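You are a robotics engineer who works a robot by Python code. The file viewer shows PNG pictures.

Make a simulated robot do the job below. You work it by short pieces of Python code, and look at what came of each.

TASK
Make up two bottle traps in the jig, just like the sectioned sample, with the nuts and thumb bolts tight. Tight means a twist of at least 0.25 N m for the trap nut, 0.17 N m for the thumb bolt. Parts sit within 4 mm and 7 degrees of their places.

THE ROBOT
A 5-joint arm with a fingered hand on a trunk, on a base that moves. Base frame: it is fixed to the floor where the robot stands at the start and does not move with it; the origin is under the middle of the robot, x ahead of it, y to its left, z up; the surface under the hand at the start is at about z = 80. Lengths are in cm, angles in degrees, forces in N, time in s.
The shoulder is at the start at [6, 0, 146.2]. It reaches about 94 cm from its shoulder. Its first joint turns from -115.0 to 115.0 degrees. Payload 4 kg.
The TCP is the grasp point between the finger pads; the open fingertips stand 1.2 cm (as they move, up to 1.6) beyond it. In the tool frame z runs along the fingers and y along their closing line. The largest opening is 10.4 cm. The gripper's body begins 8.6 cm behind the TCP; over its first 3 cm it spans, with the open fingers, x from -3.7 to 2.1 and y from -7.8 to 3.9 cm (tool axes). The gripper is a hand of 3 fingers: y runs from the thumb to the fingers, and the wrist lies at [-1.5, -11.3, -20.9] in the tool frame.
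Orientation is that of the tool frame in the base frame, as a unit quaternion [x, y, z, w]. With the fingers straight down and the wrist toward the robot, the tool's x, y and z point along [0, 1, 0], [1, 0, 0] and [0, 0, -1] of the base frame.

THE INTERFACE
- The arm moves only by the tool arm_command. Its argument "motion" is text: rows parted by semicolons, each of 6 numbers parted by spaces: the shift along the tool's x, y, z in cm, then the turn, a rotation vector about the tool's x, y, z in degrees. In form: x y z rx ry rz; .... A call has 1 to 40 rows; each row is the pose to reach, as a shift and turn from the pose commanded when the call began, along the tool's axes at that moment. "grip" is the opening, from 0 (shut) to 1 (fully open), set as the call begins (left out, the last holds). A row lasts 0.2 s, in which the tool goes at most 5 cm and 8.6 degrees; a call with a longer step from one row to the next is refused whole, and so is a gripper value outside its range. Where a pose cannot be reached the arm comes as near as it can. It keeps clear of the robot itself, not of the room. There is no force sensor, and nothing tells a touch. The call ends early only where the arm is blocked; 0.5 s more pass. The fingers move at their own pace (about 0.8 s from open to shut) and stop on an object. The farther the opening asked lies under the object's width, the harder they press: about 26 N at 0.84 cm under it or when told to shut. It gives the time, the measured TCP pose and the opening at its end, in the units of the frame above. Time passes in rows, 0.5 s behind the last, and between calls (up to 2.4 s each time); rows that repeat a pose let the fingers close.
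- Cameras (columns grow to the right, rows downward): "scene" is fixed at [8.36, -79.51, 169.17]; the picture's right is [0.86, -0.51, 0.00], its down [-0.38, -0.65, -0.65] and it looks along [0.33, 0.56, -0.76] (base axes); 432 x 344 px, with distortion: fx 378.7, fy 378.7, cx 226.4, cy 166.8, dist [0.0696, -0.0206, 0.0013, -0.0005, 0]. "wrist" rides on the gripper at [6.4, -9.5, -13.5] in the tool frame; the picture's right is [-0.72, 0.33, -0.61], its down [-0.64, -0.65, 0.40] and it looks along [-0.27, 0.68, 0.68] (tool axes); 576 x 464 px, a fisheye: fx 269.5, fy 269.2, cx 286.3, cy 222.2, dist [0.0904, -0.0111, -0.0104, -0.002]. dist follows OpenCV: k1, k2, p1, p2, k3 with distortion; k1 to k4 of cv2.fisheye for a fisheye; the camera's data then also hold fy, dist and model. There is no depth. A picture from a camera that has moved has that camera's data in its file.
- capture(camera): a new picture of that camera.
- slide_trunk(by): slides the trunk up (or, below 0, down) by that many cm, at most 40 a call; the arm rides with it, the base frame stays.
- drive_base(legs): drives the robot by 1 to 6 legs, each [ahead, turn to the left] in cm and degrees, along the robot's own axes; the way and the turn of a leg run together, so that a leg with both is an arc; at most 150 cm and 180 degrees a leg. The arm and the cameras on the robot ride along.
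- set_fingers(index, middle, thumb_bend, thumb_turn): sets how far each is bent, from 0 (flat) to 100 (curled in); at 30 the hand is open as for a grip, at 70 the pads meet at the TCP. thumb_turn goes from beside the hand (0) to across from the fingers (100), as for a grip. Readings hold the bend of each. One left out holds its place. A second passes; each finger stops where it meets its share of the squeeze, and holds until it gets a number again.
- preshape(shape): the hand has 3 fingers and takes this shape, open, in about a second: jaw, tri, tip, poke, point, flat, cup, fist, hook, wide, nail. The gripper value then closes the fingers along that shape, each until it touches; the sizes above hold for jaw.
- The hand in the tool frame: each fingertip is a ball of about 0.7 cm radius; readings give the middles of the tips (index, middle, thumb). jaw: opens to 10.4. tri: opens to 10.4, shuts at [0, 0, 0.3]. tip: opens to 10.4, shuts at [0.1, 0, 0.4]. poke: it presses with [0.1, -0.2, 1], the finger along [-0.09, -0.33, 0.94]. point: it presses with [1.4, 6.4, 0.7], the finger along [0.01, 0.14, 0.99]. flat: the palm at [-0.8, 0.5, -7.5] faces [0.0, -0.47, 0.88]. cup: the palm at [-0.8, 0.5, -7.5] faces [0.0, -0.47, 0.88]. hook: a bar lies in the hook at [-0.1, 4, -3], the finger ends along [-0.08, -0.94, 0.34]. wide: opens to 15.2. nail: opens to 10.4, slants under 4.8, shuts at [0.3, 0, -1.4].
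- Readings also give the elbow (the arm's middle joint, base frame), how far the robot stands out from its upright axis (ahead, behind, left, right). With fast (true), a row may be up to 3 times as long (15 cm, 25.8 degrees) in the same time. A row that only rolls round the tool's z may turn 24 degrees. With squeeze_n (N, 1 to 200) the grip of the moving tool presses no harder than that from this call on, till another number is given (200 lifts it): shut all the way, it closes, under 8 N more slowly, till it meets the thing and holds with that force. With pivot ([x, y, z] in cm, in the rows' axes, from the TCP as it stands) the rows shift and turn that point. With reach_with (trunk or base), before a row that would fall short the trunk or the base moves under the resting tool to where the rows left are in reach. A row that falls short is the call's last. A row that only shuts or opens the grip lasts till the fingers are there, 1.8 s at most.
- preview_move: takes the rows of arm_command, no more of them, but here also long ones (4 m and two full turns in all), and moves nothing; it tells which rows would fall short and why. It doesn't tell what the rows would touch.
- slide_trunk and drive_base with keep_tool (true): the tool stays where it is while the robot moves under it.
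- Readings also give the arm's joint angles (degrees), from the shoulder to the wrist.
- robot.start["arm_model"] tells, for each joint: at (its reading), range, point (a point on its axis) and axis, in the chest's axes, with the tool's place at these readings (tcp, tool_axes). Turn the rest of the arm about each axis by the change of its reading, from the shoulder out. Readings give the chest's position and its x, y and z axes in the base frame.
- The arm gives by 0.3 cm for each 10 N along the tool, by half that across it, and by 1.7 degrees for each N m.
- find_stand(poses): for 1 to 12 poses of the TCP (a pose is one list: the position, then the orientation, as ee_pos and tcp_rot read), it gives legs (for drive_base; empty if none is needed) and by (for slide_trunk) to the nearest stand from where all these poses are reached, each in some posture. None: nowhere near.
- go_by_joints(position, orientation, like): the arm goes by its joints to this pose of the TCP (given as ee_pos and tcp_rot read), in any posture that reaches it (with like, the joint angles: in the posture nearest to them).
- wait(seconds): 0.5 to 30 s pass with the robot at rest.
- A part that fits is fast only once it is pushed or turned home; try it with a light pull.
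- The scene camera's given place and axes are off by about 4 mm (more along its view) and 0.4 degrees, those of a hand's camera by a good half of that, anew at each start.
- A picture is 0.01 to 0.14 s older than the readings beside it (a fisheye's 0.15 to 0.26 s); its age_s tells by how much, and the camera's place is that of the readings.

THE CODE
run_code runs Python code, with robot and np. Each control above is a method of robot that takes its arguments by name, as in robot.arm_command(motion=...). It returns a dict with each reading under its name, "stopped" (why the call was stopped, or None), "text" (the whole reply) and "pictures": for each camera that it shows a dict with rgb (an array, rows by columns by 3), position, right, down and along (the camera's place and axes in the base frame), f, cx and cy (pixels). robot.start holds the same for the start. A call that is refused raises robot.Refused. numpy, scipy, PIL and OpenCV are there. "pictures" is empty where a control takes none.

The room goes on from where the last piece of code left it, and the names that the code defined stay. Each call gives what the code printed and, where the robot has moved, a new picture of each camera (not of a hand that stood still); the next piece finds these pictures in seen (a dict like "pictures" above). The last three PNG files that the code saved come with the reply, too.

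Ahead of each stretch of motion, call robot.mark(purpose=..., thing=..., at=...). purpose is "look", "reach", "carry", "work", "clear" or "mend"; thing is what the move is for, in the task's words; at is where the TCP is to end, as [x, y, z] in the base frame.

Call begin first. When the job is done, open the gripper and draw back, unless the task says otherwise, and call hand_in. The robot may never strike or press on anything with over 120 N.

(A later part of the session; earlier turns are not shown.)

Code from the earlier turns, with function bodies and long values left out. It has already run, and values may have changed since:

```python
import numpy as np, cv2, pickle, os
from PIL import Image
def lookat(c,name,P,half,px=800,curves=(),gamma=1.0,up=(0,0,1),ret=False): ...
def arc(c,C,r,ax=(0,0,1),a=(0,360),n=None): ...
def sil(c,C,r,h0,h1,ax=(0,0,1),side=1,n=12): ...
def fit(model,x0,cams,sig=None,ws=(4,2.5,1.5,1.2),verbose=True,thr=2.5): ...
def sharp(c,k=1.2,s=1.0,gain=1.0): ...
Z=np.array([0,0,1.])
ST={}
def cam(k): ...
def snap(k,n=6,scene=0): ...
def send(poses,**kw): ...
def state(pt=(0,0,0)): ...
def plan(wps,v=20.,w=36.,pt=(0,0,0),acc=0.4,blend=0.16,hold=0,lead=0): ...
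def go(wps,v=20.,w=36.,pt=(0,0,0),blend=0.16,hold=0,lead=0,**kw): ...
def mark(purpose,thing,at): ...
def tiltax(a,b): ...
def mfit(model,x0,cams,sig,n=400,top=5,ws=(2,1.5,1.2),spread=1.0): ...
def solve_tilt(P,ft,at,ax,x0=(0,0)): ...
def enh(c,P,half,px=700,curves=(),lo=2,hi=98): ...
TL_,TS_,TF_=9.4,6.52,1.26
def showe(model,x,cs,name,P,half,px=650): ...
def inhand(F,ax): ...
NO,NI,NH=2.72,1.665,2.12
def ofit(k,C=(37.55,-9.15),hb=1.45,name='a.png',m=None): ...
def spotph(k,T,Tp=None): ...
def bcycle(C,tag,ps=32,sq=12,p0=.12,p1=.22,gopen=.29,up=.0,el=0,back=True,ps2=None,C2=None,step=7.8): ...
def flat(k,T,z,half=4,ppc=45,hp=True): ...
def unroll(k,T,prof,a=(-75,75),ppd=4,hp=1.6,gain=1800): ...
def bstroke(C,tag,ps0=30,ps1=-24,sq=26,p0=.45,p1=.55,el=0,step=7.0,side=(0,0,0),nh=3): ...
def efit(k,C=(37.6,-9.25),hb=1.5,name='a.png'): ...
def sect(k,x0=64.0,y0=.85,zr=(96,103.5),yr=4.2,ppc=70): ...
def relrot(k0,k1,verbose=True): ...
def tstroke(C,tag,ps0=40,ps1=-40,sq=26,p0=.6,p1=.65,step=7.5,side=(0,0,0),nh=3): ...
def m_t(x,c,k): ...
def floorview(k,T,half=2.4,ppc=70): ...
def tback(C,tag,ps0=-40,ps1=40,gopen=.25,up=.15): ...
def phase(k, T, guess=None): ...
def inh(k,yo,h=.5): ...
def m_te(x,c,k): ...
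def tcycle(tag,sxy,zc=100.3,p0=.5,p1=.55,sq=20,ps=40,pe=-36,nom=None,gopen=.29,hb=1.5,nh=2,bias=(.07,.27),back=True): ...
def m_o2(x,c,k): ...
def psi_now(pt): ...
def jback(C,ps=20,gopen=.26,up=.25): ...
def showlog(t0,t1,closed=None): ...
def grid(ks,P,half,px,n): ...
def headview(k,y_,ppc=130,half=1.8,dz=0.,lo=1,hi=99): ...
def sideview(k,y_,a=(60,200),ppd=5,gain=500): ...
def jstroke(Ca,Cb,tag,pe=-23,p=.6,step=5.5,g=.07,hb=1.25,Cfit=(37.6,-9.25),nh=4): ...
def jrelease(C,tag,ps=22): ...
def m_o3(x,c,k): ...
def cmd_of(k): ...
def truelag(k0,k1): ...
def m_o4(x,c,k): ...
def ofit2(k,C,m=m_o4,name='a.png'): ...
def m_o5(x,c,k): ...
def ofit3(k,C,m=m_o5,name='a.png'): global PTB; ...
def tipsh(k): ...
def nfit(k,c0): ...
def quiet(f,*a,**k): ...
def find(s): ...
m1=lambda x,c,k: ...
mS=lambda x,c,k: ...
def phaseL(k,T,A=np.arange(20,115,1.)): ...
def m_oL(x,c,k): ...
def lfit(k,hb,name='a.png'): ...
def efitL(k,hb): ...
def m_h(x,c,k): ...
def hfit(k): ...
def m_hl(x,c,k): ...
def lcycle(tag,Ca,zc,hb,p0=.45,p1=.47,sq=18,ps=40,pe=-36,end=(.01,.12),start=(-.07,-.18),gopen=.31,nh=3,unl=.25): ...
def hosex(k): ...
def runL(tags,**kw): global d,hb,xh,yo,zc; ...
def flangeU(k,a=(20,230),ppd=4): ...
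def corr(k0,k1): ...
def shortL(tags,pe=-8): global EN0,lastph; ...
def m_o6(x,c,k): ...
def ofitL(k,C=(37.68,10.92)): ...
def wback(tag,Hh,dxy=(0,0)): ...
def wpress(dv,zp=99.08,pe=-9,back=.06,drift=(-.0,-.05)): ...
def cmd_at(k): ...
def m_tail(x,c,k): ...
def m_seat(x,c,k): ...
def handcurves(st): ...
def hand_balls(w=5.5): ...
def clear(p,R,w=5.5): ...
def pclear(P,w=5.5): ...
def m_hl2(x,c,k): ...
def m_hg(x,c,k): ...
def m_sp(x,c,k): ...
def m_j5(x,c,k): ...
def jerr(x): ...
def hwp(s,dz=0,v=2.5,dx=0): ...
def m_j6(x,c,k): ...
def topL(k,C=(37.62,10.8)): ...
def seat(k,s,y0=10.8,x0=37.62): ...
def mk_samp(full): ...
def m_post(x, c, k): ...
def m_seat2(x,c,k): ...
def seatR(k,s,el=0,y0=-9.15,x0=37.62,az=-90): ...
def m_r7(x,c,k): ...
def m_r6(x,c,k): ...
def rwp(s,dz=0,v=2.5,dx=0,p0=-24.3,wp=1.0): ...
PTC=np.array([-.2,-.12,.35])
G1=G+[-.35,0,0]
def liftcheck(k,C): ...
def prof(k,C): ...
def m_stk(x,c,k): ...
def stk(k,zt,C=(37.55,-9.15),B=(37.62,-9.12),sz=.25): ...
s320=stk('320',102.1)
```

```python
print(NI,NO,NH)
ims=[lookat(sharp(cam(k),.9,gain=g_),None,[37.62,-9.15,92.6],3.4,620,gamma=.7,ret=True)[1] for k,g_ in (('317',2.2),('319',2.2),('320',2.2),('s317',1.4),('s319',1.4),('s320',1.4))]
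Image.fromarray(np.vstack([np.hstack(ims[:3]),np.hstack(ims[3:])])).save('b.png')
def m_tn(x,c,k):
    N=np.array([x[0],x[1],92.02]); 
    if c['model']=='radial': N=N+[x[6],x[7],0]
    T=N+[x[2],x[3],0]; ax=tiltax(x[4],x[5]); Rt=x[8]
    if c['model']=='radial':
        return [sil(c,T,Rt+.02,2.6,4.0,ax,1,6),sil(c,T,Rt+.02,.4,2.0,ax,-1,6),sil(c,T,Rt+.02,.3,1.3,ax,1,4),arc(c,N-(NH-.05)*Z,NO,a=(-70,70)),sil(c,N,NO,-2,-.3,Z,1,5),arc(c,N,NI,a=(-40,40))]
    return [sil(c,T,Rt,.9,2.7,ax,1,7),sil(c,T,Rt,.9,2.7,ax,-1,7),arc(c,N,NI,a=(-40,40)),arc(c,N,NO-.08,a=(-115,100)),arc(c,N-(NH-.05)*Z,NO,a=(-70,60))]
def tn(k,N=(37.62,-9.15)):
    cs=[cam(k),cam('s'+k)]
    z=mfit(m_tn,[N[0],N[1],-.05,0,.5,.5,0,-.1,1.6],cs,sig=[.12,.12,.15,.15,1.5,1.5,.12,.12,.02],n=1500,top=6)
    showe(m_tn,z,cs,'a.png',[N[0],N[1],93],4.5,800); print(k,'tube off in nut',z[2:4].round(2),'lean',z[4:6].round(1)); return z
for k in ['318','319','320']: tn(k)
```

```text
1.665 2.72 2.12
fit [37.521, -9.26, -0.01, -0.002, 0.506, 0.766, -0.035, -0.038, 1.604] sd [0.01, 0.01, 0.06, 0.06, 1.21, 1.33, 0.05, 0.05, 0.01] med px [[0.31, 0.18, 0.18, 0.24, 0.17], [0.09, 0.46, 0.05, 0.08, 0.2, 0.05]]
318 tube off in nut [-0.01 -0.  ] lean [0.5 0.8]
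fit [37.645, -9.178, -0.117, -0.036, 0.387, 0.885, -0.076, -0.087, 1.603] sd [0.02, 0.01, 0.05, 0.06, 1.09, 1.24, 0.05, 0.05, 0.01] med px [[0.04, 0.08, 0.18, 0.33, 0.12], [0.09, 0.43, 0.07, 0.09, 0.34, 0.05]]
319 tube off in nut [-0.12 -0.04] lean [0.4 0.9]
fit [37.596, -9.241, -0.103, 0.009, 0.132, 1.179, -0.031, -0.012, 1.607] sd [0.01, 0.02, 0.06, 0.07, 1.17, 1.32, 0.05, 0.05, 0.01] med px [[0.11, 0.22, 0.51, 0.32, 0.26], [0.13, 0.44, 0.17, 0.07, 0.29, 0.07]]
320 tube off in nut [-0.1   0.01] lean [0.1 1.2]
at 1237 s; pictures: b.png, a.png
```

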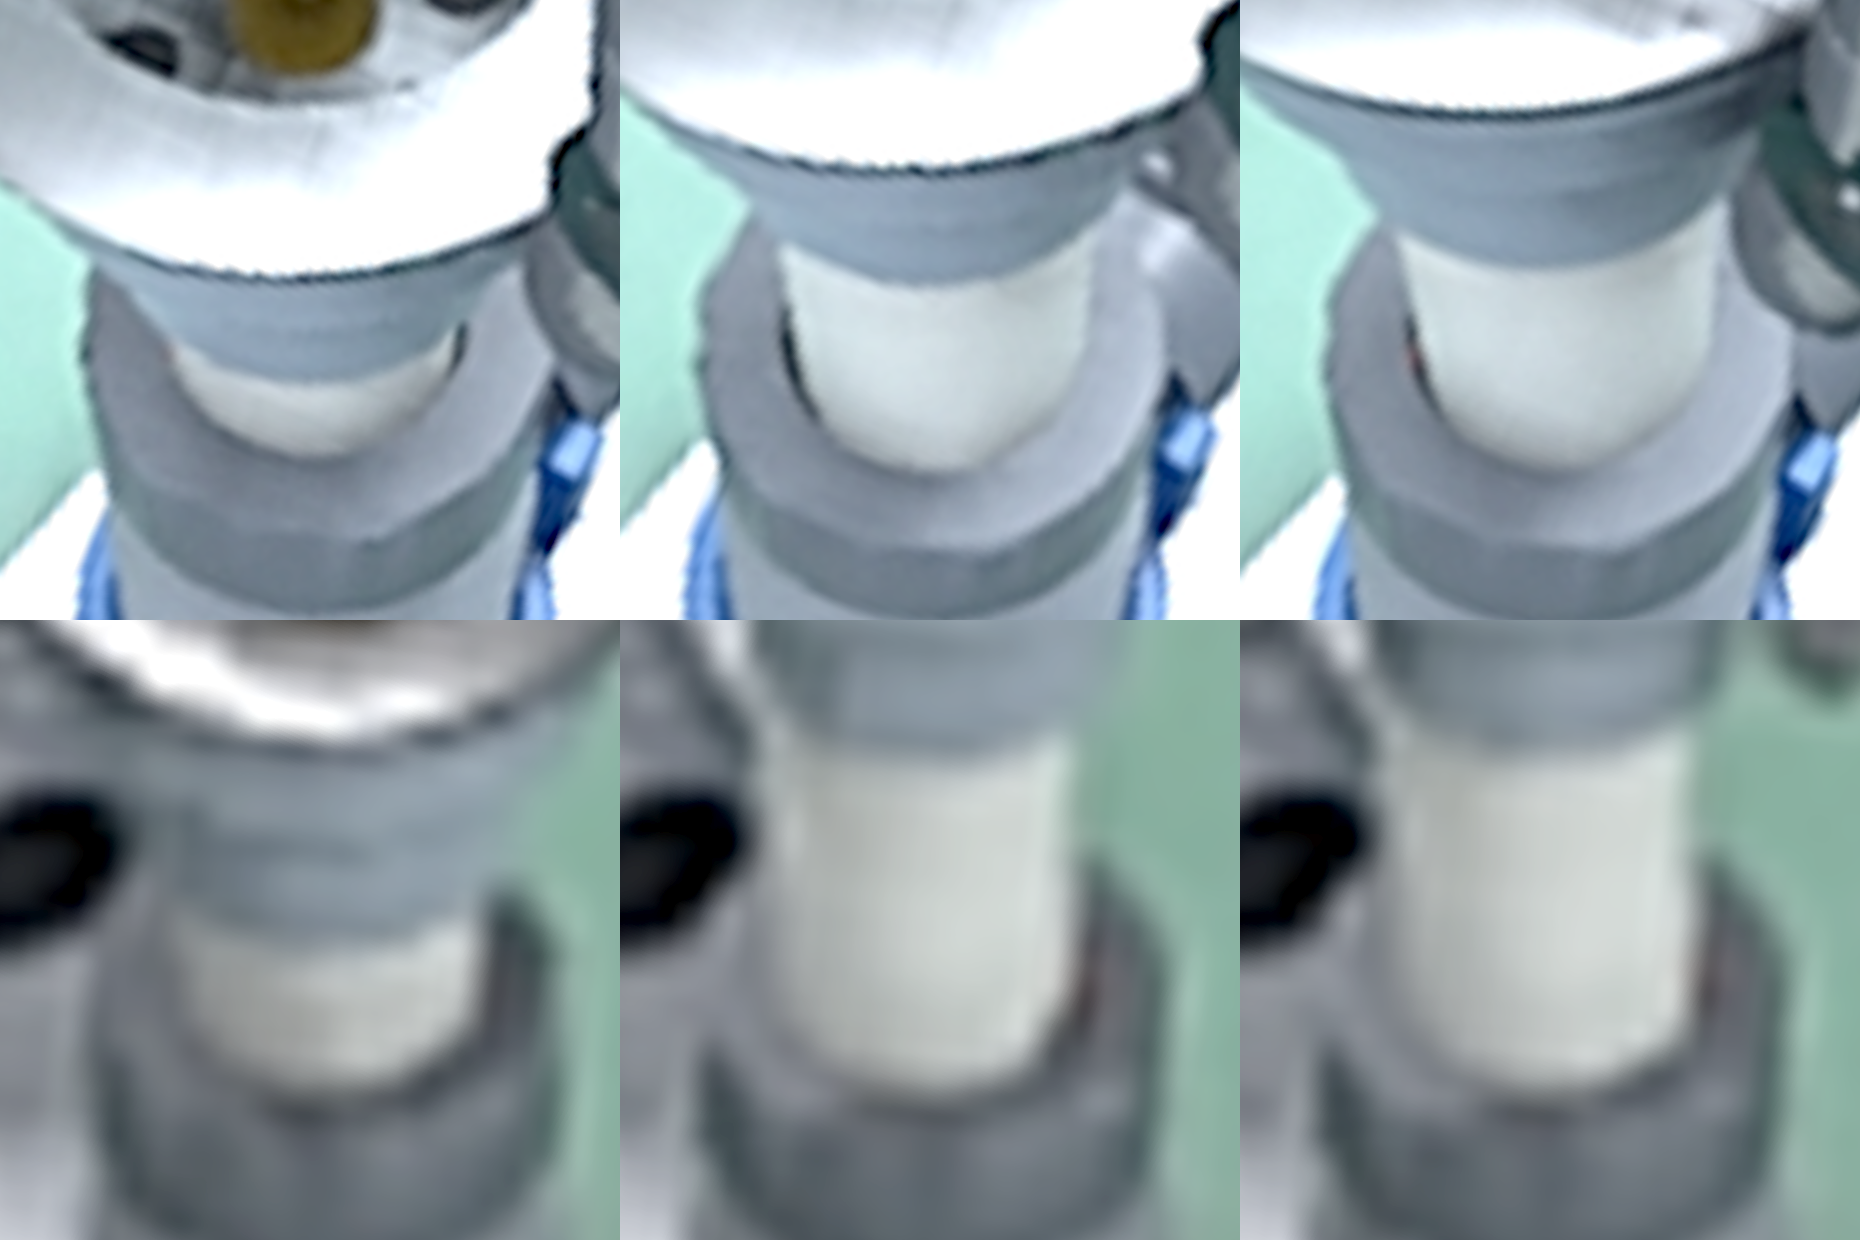

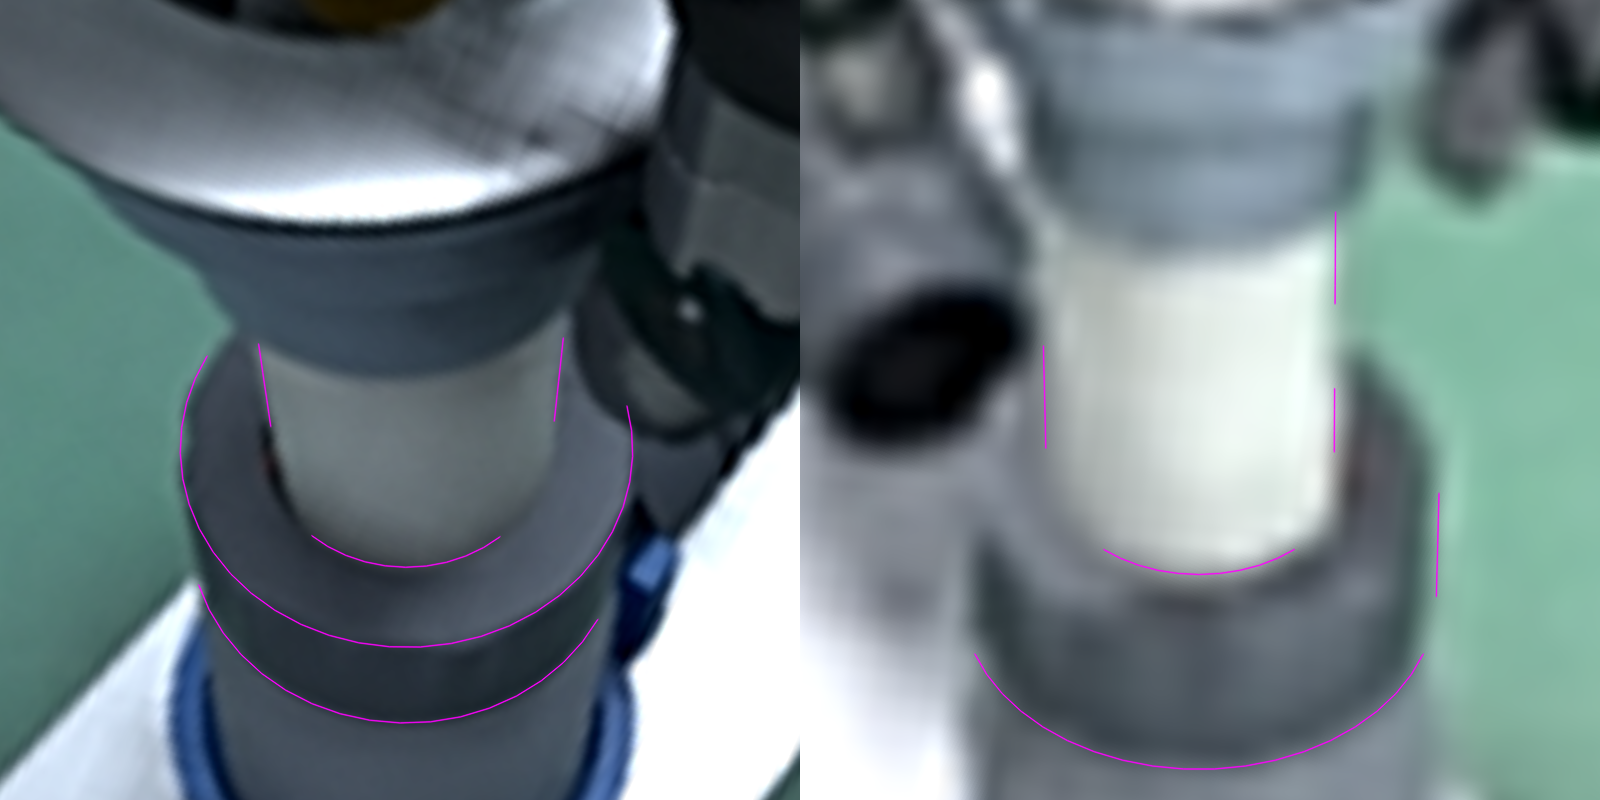

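```python
S0=state(PTC)[:3]; G2=S0+[.17,-.06,.42]
mark('mend','dip tube with waste cup',G2-3*Z)
r=go([(S0+[0,0,.42],0,0,1.2),(G2,0,0,.6)],pt=PTC,blend=.08,hold=1)
snap('321',12,scene=16)
s321=stk('321',102.1); t321=tn('321')
ims=[lookat(sharp(cam(k),.9,gain=g_),None,[37.62,-9.15,92.6],3.4,620,gamma=.7,ret=True)[1] for k,g_ in (('321',2.2),('s321',1.4))]
Image.fromarray(np.hstack(ims)).save('b.png'); print(prof('s321',[37.6,-9.28]))
```

```text
t 1238.2 stop=None p [37.37 -9.31 99.11] off [-0.11 -0.09  0.09] rot [-0.09 -0.07  0.08] w 4.82 bend [50.0, 54.0, 50.0, 100.0] tips [[0.64, 3.41, 0.38], [-1.11, 2.84, 0.39], [0.01, -3.2, 0.2]]
fit [37.896, -8.671, 102.15, 2.461, 3.451, 37.513, -9.129, 0.744, -1.926, 0.154, -0.039] sd [0.03, 0.02, 0.04, 0.29, 0.23, 0.02, 0.02, 0.15, 0.13, 0.04, 0.04] med px [[0.95, 0.75, 0.65, 0.38, 0.57, 0.2, 0.2, 0.55, 0.16, 0.05], [0.14, 0.28, 0.35, 0.04, 0.51, 1.3, 0.05, 0.13, 0.1]]
321 top [ 37.9   -8.67 102.15] lean [2.5 3.4] body lean [ 0.7 -1.9] off axis at top [0.11 1.16] nut [-0.19  0.21] foot [-0.28 -0.05]
fit [37.673, -9.435, 0.006, 0.059, 0.01, 0.716, 0.099, -0.099, 1.602] sd [0.02, 0.02, 0.05, 0.07, 1.08, 1.31, 0.05, 0.05, 0.01] med px [[0.14, 0.48, 0.85, 0.43, 0.26], [0.14, 0.55, 0.0, 0.09, 0.05, 0.1]]
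321 tube off in nut [0.01 0.06] lean [0.  0.7]
[106 123 131 134 134 134 133 133 133 133 133 132 131 130 128 125 121]
at 1239 s; pictures: scene, wrist, a.png, b.png
```

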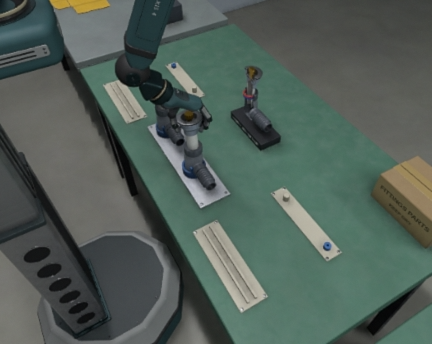

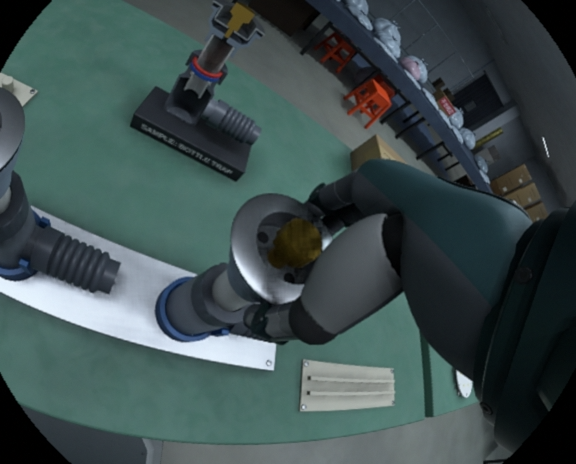

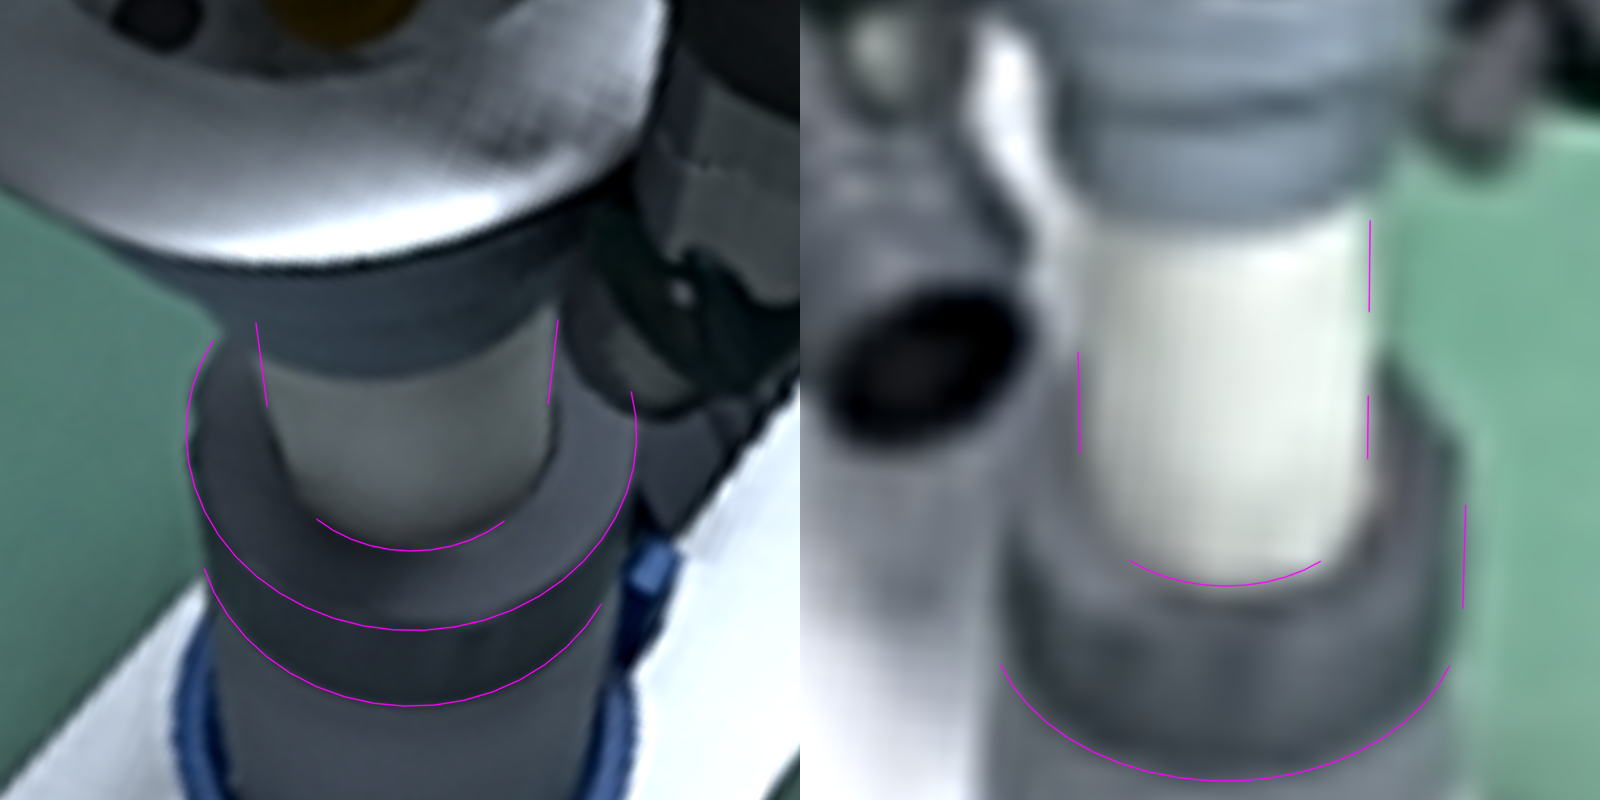

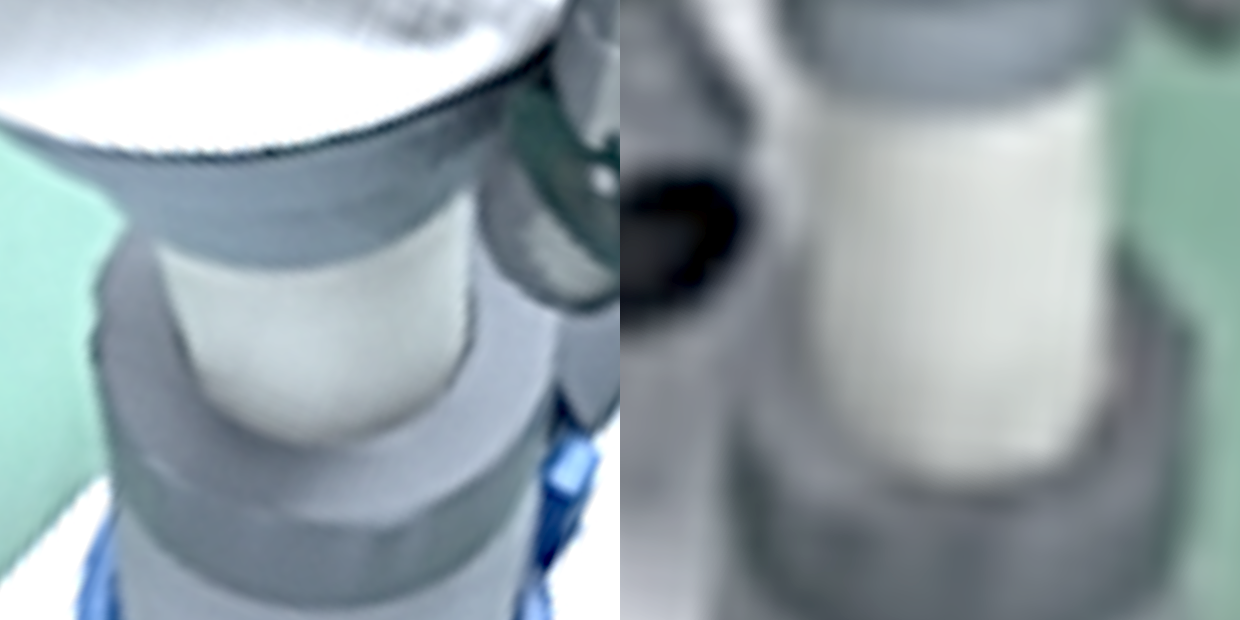

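```python
def m_stk(x,c,k):
    T=np.array(x[:3]); ax=tiltax(x[3],x[4]); B=np.array([x[5],x[6],81.12]); ab=tiltax(x[7],x[8])
    if c['model']=='radial':
        o=np.array([x[9],x[10],0]); T=T+o; B=B+o
        return [arc(c,T+1.19*ax,1.25,ax,(-60,60)),arc(c,T-.15*ax,3.56,ax,(-80,40)),arc(c,T,2.18,ax,(-70,70)),arc(c,T-5.03*ax,2.06,ax,(-55,55)),sil(c,T,1.62,-7.6,-6.2,ax,1,6),
                arc(c,B+(10.9-NH+.05)*ab,NO,ab,(-70,70)),sil(c,B,NO,8.9,10.6,ab,1,5),arc(c,B,3.56,a=(-90,-15))]
    return [arc(c,T-.12*ax,3.55,ax,(-125,-90)),arc(c,T-.2*ax,3.55,ax,(-80,25)),arc(c,T,2.2,ax,(-110,30)),arc(c,T-5.03*ax,2.06,ax,(-45,45)),sil(c,T,1.6,-9.2,-7.6,ax,1,5),sil(c,T,1.6,-9.2,-8.0,ax,-1,5),
            arc(c,B+10.9*ab,NO-.08,ab,(-110,90)),arc(c,B+(10.9-NH+.05)*ab,NO,ab,(-70,60)),arc(c,B,3.56,a=(-80,60))]
def stk(k,x0,sg=1.):
    cs=[cam(k),cam('s'+k)]; x0=np.array(x0,float)
    z=mfit(m_stk,x0,cs,sig=np.array([.4,.4,.25,3,3,.15,.15,2,2,.12,.12])*sg,n=3000,top=8)
    z=fit(m_stk,np.r_[z[:9],0,-.1],cs,sig=[1,1,.4,10,10,.3,.3,6,6,.15,.15],ws=(2,1.5,1.2),start=z)
    showe(m_stk,z,cs,'a.png',[z[5],z[6],z[2]-7],9,850); ax=tiltax(z[3],z[4]); ab=tiltax(z[7],z[8]); Bb=np.r_[z[5:7],81.12]
    at=lambda h:((z[:3]+ax*(81.12+h-z[2])/ax[2])-(Bb+ab*h))[:2].round(2)
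    print(k,'top',z[:3].round(2),'lean',(ax[:2]*57.3).round(1),'base',z[5:7].round(2),'body lean',(ab[:2]*57.3).round(1),'off axis at top',at(z[2]-81.12),'nut',at(10.9),'foot',at(z[2]-81.12-12.95)); return z
s318=stk('318',[37.6,-9.15,101.55,0,0,37.6,-9.15,0,0,0,-.1])
s320=stk('320',s320)
s321=stk('321',np.r_[s321[:3],2.5,4,37.6,-9.15,.7,-2,0,-.1])
```

```text
fit [37.701, -9.131, 101.602, 0.74, 1.247, 37.631, -9.154, -0.583, -0.592, -0.028, -0.046] sd [0.03, 0.02, 0.04, 0.21, 0.19, 0.03, 0.02, 0.16, 0.16, 0.03, 0.05] med px [[0.2, 0.2, 0.19, 0.18, 0.52, 0.05, 0.28, 0.13, 0.08], [0.3, 0.11, 0.12, 0.33, 0.43, 0.07, 0.25, 0.26]]
fit [37.703, -9.132, 101.6, 0.744, 1.25, 37.633, -9.153, -0.597, -0.618, -0.033, -0.038] sd [0.03, 0.02, 0.04, 0.21, 0.19, 0.03, 0.02, 0.16, 0.16, 0.03, 0.05] med px [[0.19, 0.2, 0.19, 0.2, 0.51, 0.05, 0.26, 0.13, 0.07], [0.29, 0.1, 0.14, 0.32, 0.39, 0.06, 0.23, 0.27]]
318 top [ 37.7   -9.13 101.6 ] lean [0.7 1.3] base [37.63 -9.15] body lean [-0.6 -0.6] off axis at top [0.28 0.24] nut [ 0.06 -0.07] foot [-0.02 -0.18]
fit [37.784, -8.816, 101.931, 1.24, 3.133, 37.627, -9.212, -0.207, -0.133, 0.003, 0.01] sd [0.03, 0.02, 0.04, 0.21, 0.17, 0.02, 0.02, 0.15, 0.15, 0.04, 0.05] med px [[0.18, 0.23, 0.19, 0.25, 0.69, 0.01, 0.29, 0.24, 0.05], [0.22, 0.23, 0.34, 0.21, 0.66, 0.09, 0.35, 0.18]]
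fit [37.781, -8.812, 101.939, 1.238, 3.147, 37.627, -9.212, -0.207, -0.127, 0.003, -0.007] sd [0.03, 0.02, 0.04, 0.21, 0.17, 0.02, 0.02, 0.15, 0.15, 0.04, 0.05] med px [[0.17, 0.27, 0.2, 0.22, 0.66, 0.04, 0.27, 0.23, 0.05], [0.23, 0.22, 0.33, 0.21, 0.67, 0.07, 0.38, 0.19]]
320 top [ 37.78  -8.81 101.94] lean [1.2 3.1] base [37.63 -9.21] body lean [-0.2 -0.1] off axis at top [0.23 0.45] nut [-0.02 -0.12] foot [-0.1  -0.29]
fit [37.88, -8.442, 102.01, 0.894, 6.516, 37.511, -9.126, 0.913, -1.857, 0.13, -0.031] sd [0.03, 0.02, 0.04, 0.23, 0.2, 0.02, 0.02, 0.14, 0.15, 0.03, 0.05] med px [[0.53, 0.43, 0.28, 0.16, 1.18, 0.39, 0.27, 0.2, 0.04], [0.4, 0.22, 0.13, 0.11, 0.27, 0.06, 0.05, 0.13]]
fit [37.877, -8.442, 102.007, 0.837, 6.597, 37.507, -9.126, 0.93, -1.873, 0.136, -0.025] sd [0.03, 0.02, 0.04, 0.23, 0.2, 0.02, 0.02, 0.15, 0.15, 0.03, 0.05] med px [[0.49, 0.54, 0.21, 0.11, 1.14, 0.45, 0.28, 0.2, 0.05], [0.4, 0.21, 0.12, 0.11, 0.32, 0.06, 0.07, 0.13]]
321 top [ 37.88  -8.44 102.01] lean [0.8 6.6] base [37.51 -9.13] body lean [ 0.9 -1.9] off axis at top [0.03 1.37] nut [ 0.05 -0.12] foot [ 0.05 -0.55]
at 1239 s; pictures: a.png
```

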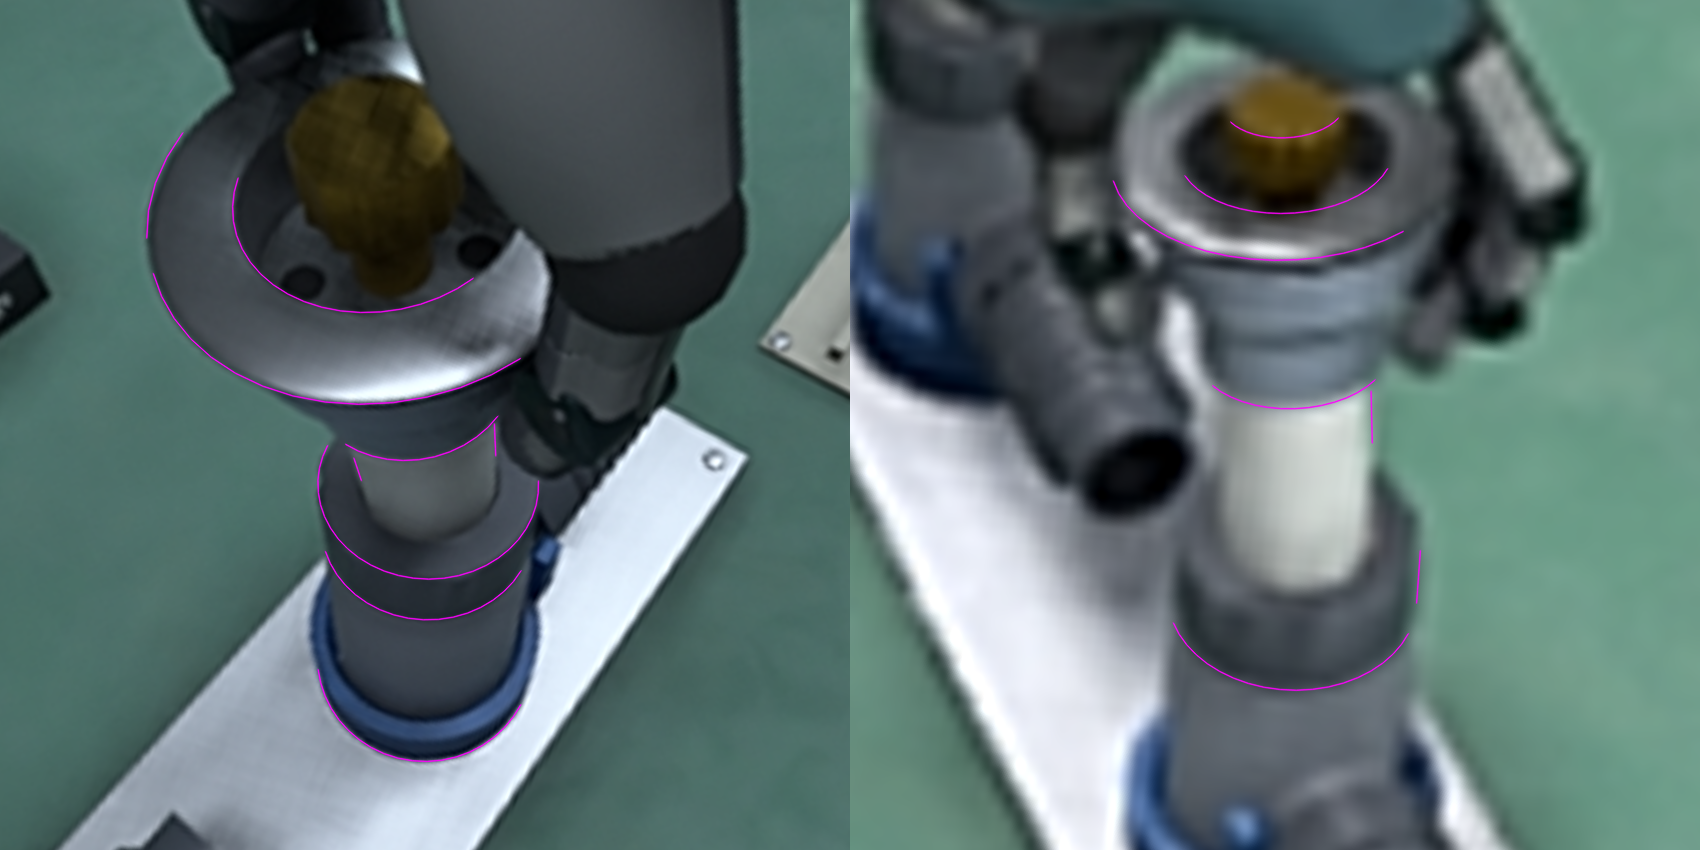

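```python
ax=tiltax(.8,6.2); Fn=s321[:3]-tiltax(*s321[3:5])*10.0     # axis point at the shoulder
fb,at=inhand(Fn,ax); Tn=np.r_[s321[5:7]+[.03,0],Fn[2]+.08]
v=solve_tilt(Tn,fb,at,Z,(0,0)); print(Fn,Tn,v,fb)
P=plan([(Tn,*v,1.0)],pt=fb,w=8,blend=.1,hold=1); print(P[-1][0],len(P))
mark('mend','dip tube with waste cup',P[-1][0])
r=send(P)
snap('322',12,scene=16)
s322=stk('322',[37.6,-9.1,102.1,0,1,37.6,-9.15,0,0,0,-.1])
ims=[lookat(sharp(cam(k),.9,gain=g_),None,[37.62,-9.15,92.6],3.4,620,gamma=.7,ret=True)[1] for k,g_ in (('322',2.2),('s322',1.4))]
Image.fromarray(np.hstack(ims)).save('b.png')
```

```text
[37.73 -9.59 92.07] [37.54 -9.13 92.15] [ 0.81 10.41] [-0.26  0.36  6.95]
[37.12 -9.44 99.09] 11
t 1241.4 stop=None p [37.17 -9.5  99.27] off [ 0.05 -0.06  0.18] rot [-0.22 -0.2  -0.16] w 4.87 bend [50.0, 54.0, 50.0, 100.0] tips [[0.64, 3.41, 0.38], [-1.11, 2.84, 0.39], [0.01, -3.2, 0.2]]
fit [37.622, -9.197, 101.965, -1.721, 3.779, 37.604, -9.092, 1.093, -3.004, 0.047, -0.053] sd [0.02, 0.02, 0.05, 0.2, 0.18, 0.02, 0.02, 0.15, 0.15, 0.03, 0.05] med px [[0.6, 0.46, 0.18, 0.23, 0.64, 0.02, 0.42, 0.11, 0.05], [0.26, 0.08, 0.17, 0.24, 0.34, 0.18, 0.03, 0.13]]
fit [37.625, -9.201, 101.957, -1.769, 3.821, 37.604, -9.09, 1.091, -3.036, 0.05, -0.041] sd [0.02, 0.02, 0.05, 0.2, 0.18, 0.02, 0.02, 0.15, 0.16, 0.03, 0.05] med px [[0.65, 0.47, 0.15, 0.18, 0.72, 0.03, 0.41, 0.1, 0.04], [0.26, 0.08, 0.18, 0.24, 0.37, 0.16, 0.03, 0.17]]
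322 top [ 37.63  -9.2  101.96] lean [-1.8  3.8] base [37.6  -9.09] body lean [ 1.1 -3. ] off axis at top [-0.38  0.99] nut [ 0.12 -0.2 ] foot [ 0.27 -0.56]
at 1242 s; pictures: scene, wrist, a.png, b.png
```

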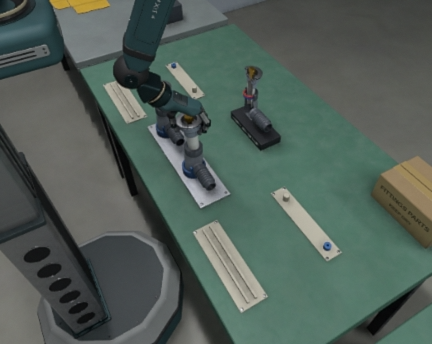

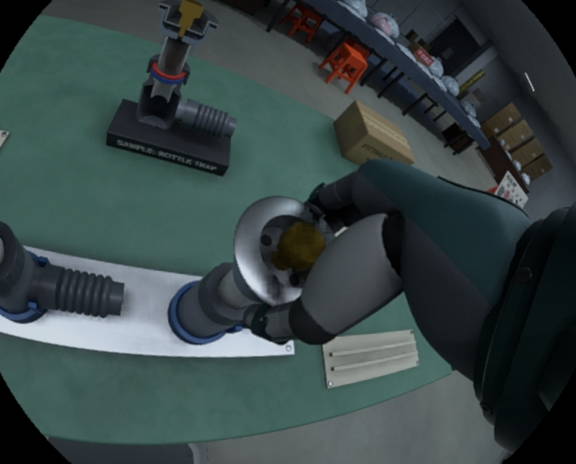

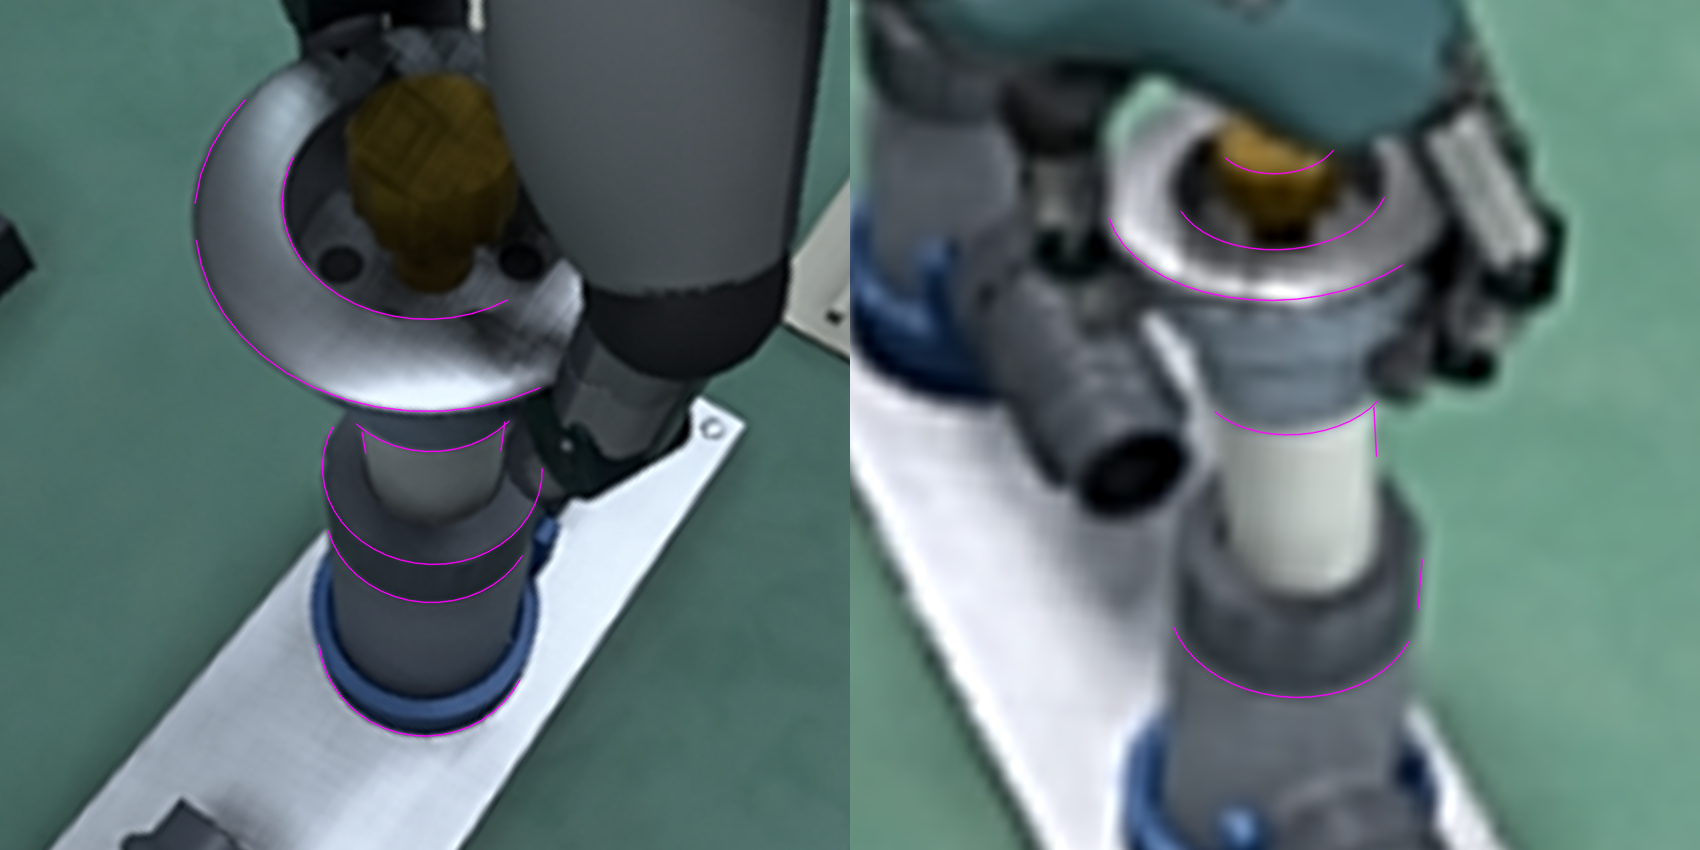

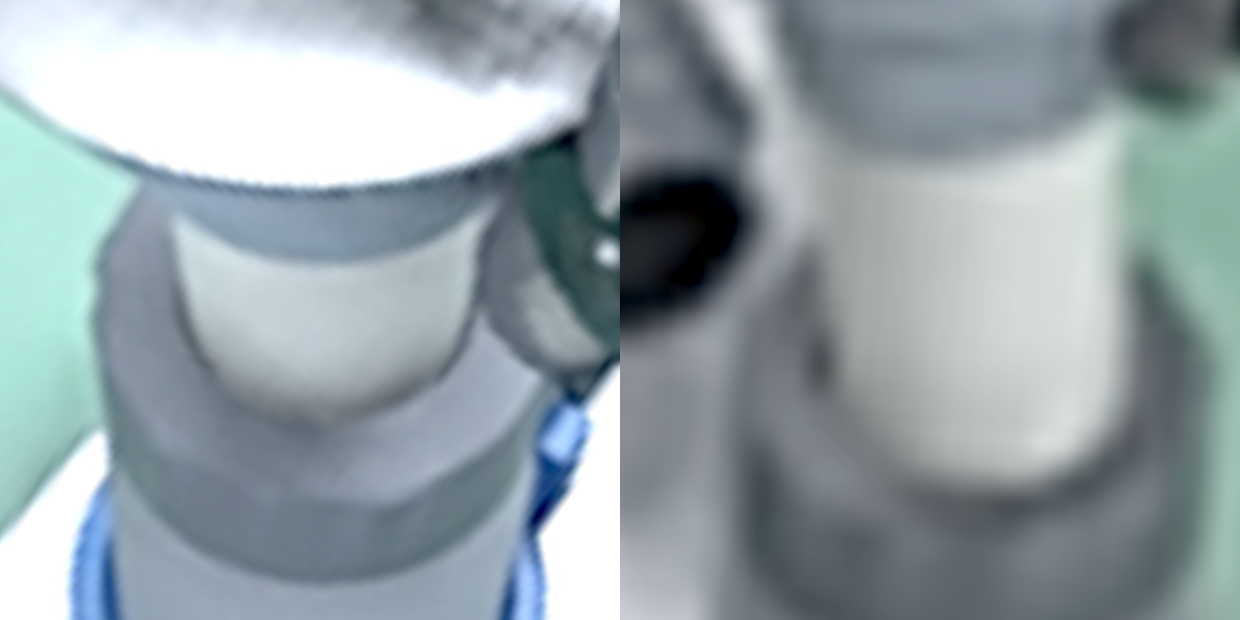

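```python
S0=state(PTC); print(S0)
A=np.array([37.15,-8.15,101.1])
mark('mend','dip tube with waste cup',A)
r=go([(S0[:3]+[-.15,.45,0],0,7,1.5),(A,0,-7,5)],pt=PTC,w=20,blend=.1,grip=.9,hold=1)
snap('323',12,scene=16)
Image.fromarray(np.hstack([enh(cam(k),[37.6,-8.6,95],9,800)[1] for k in ('323','s323')])).save('b.png')
print(prof('s323',[37.6,-9.28]))
```

```text
[36.93 -9.52 98.73  0.81 10.4 ]
t 1243.8 stop=None p [ 37.2   -8.17 101.44] off [-0.11 -0.22  0.01] rot [-0.14 -0.18 -0.09] w 9.59 bend [33.0, 34.0, 33.0, 98.0] tips [[0.61, 5.44, 0.33], [-1.07, 5.36, 0.39], [-0.15, -5.49, 0.3]]
[139 145 147 147 148 148 147 146 146 146 145 143 141 138 135 131 127]
at 1244 s; pictures: scene, wrist, b.png
```

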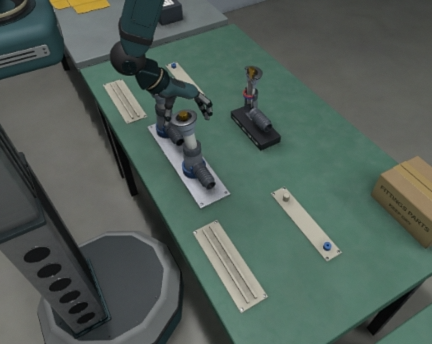

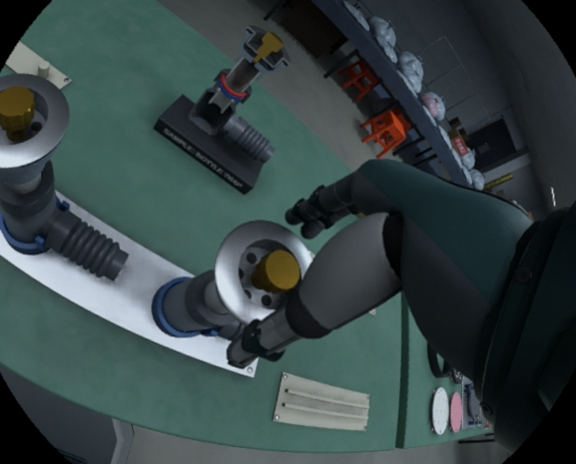

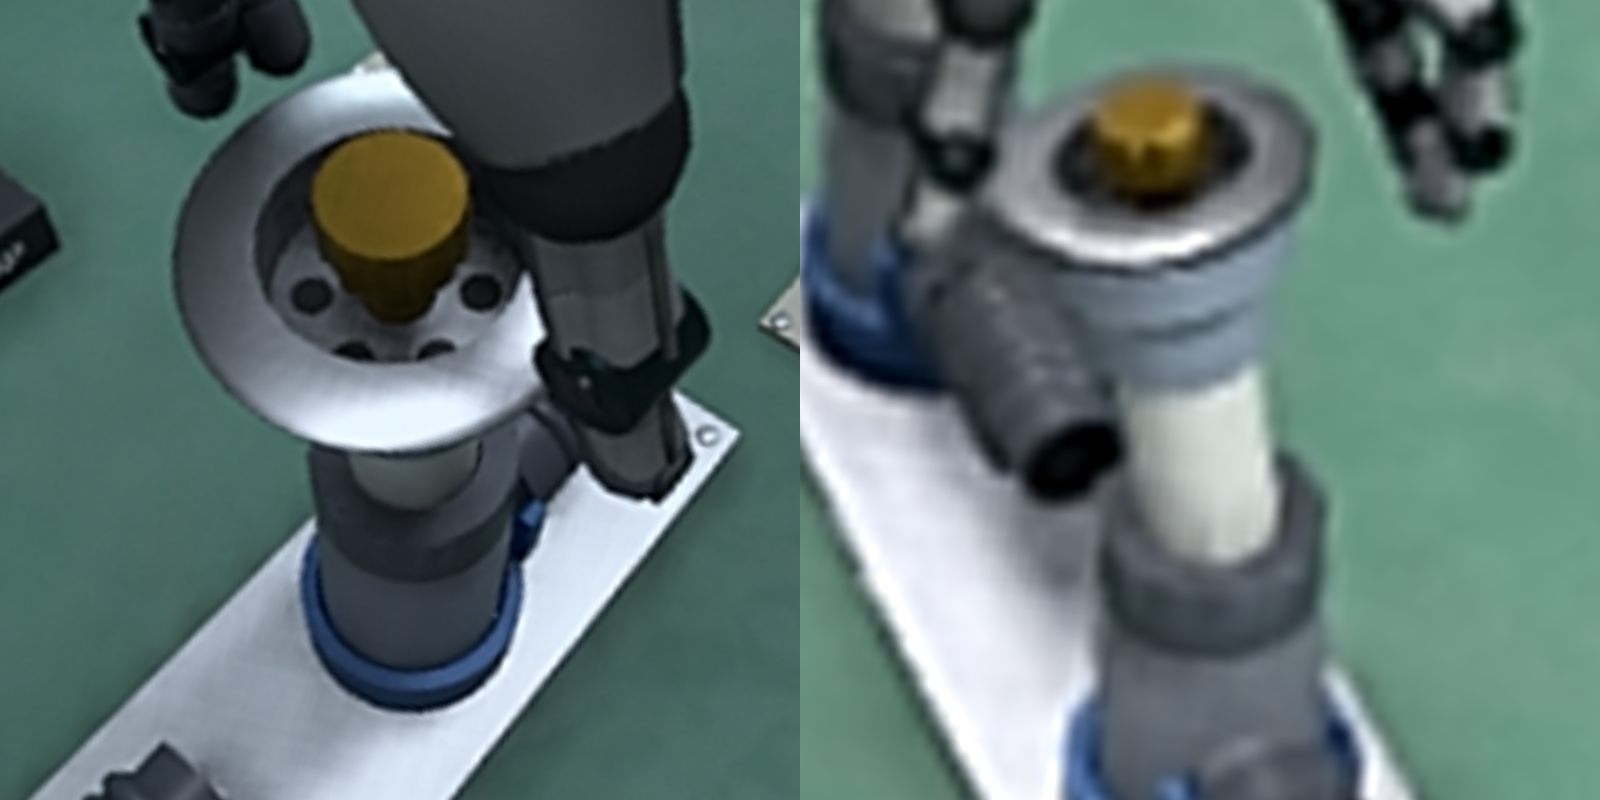

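```python
def m_stk2(x,c,k):
    T=np.array(x[:3]); ax=tiltax(x[3],x[4]); B=np.array([x[5],x[6],81.12]); ab=tiltax(x[7],x[8])
    if c['model']=='radial':
        o=np.array([x[9],x[10],0]); T=T+o; B=B+o
        return [arc(c,T+1.19*ax,1.25,ax,(-60,60)),arc(c,T-.15*ax,3.56,ax,(-60,190)),arc(c,T,2.18,ax,(-70,70)),arc(c,T-5.03*ax,2.06,ax,(-40,55)),sil(c,T,1.62,-8.2,-6.2,ax,1,6),sil(c,T,1.62,-9.2,-7.6,ax,-1,5),
                arc(c,B+(10.9-NH+.05)*ab,NO,ab,(-70,70)),sil(c,B,NO,8.9,10.6,ab,1,5),arc(c,B,3.56,a=(-90,-15))]
    return [arc(c,T-.12*ax,3.55,ax,(-170,-90)),arc(c,T-.2*ax,3.55,ax,(-80,30)),arc(c,T,2.2,ax,(-130,40)),arc(c,T+1.15*ax,1.22,ax,(-180,60)),
            arc(c,B+10.9*ab,NO-.08,ab,(-70,70)),arc(c,B+(10.9-NH+.05)*ab,NO,ab,(-70,60)),arc(c,B,3.56,a=(-80,60))]
_m=m_stk; m_stk=m_stk2
s323=stk('323',[36.6,-8.0,102.0,-5,6.5,37.6,-9.15,0,0,0,-.1],sg=1.2)
m_stk=_m
print(ST['R'].T@(s323[:3]-ST['p']), ST['R'].T@tiltax(*s323[3:5]))
print(fit(m_tail,[37.45,-20.4,85.6,-91,0],[cam('s323')],sig=[.3,.3,.01,1.5,.3],ws=(2,1.5,1.2),verbose=False))
```

```text
fit [36.931, -7.657, 101.833, -4.24, 6.987, 37.625, -9.19, -0.058, 0.188, -0.036, -0.059] sd [0.03, 0.02, 0.04, 0.31, 0.5, 0.03, 0.02, 0.17, 0.18, 0.03, 0.05] med px [[0.24, 0.25, 0.55, 0.24, 0.48, 0.15, 0.06], [0.19, 0.2, 0.21, 0.04, 0.09, 0.09, 0.07, 0.21, 0.3]]
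fit [36.938, -7.663, 101.825, -4.219, 7.032, 37.625, -9.191, -0.056, 0.187, -0.039, -0.051] sd [0.03, 0.02, 0.04, 0.32, 0.52, 0.03, 0.02, 0.17, 0.18, 0.03, 0.05] med px [[0.29, 0.35, 0.56, 0.24, 0.48, 0.17, 0.07], [0.19, 0.2, 0.19, 0.06, 0.1, 0.12, 0.09, 0.19, 0.29]]
323 top [ 36.94  -7.66 101.83] lean [-4.2  7. ] base [37.63 -9.19] body lean [-0.1  0.2] off axis at top [-0.67  1.46] nut [0.05 0.28] foot [ 0.28 -0.09]
[ 0.42 -0.35 -0.42] [ 0.03 -0.09 -1.  ]
[ 37.51 -20.33  85.6  -90.19   0.02]
at 1244 s; pictures: a.png
```

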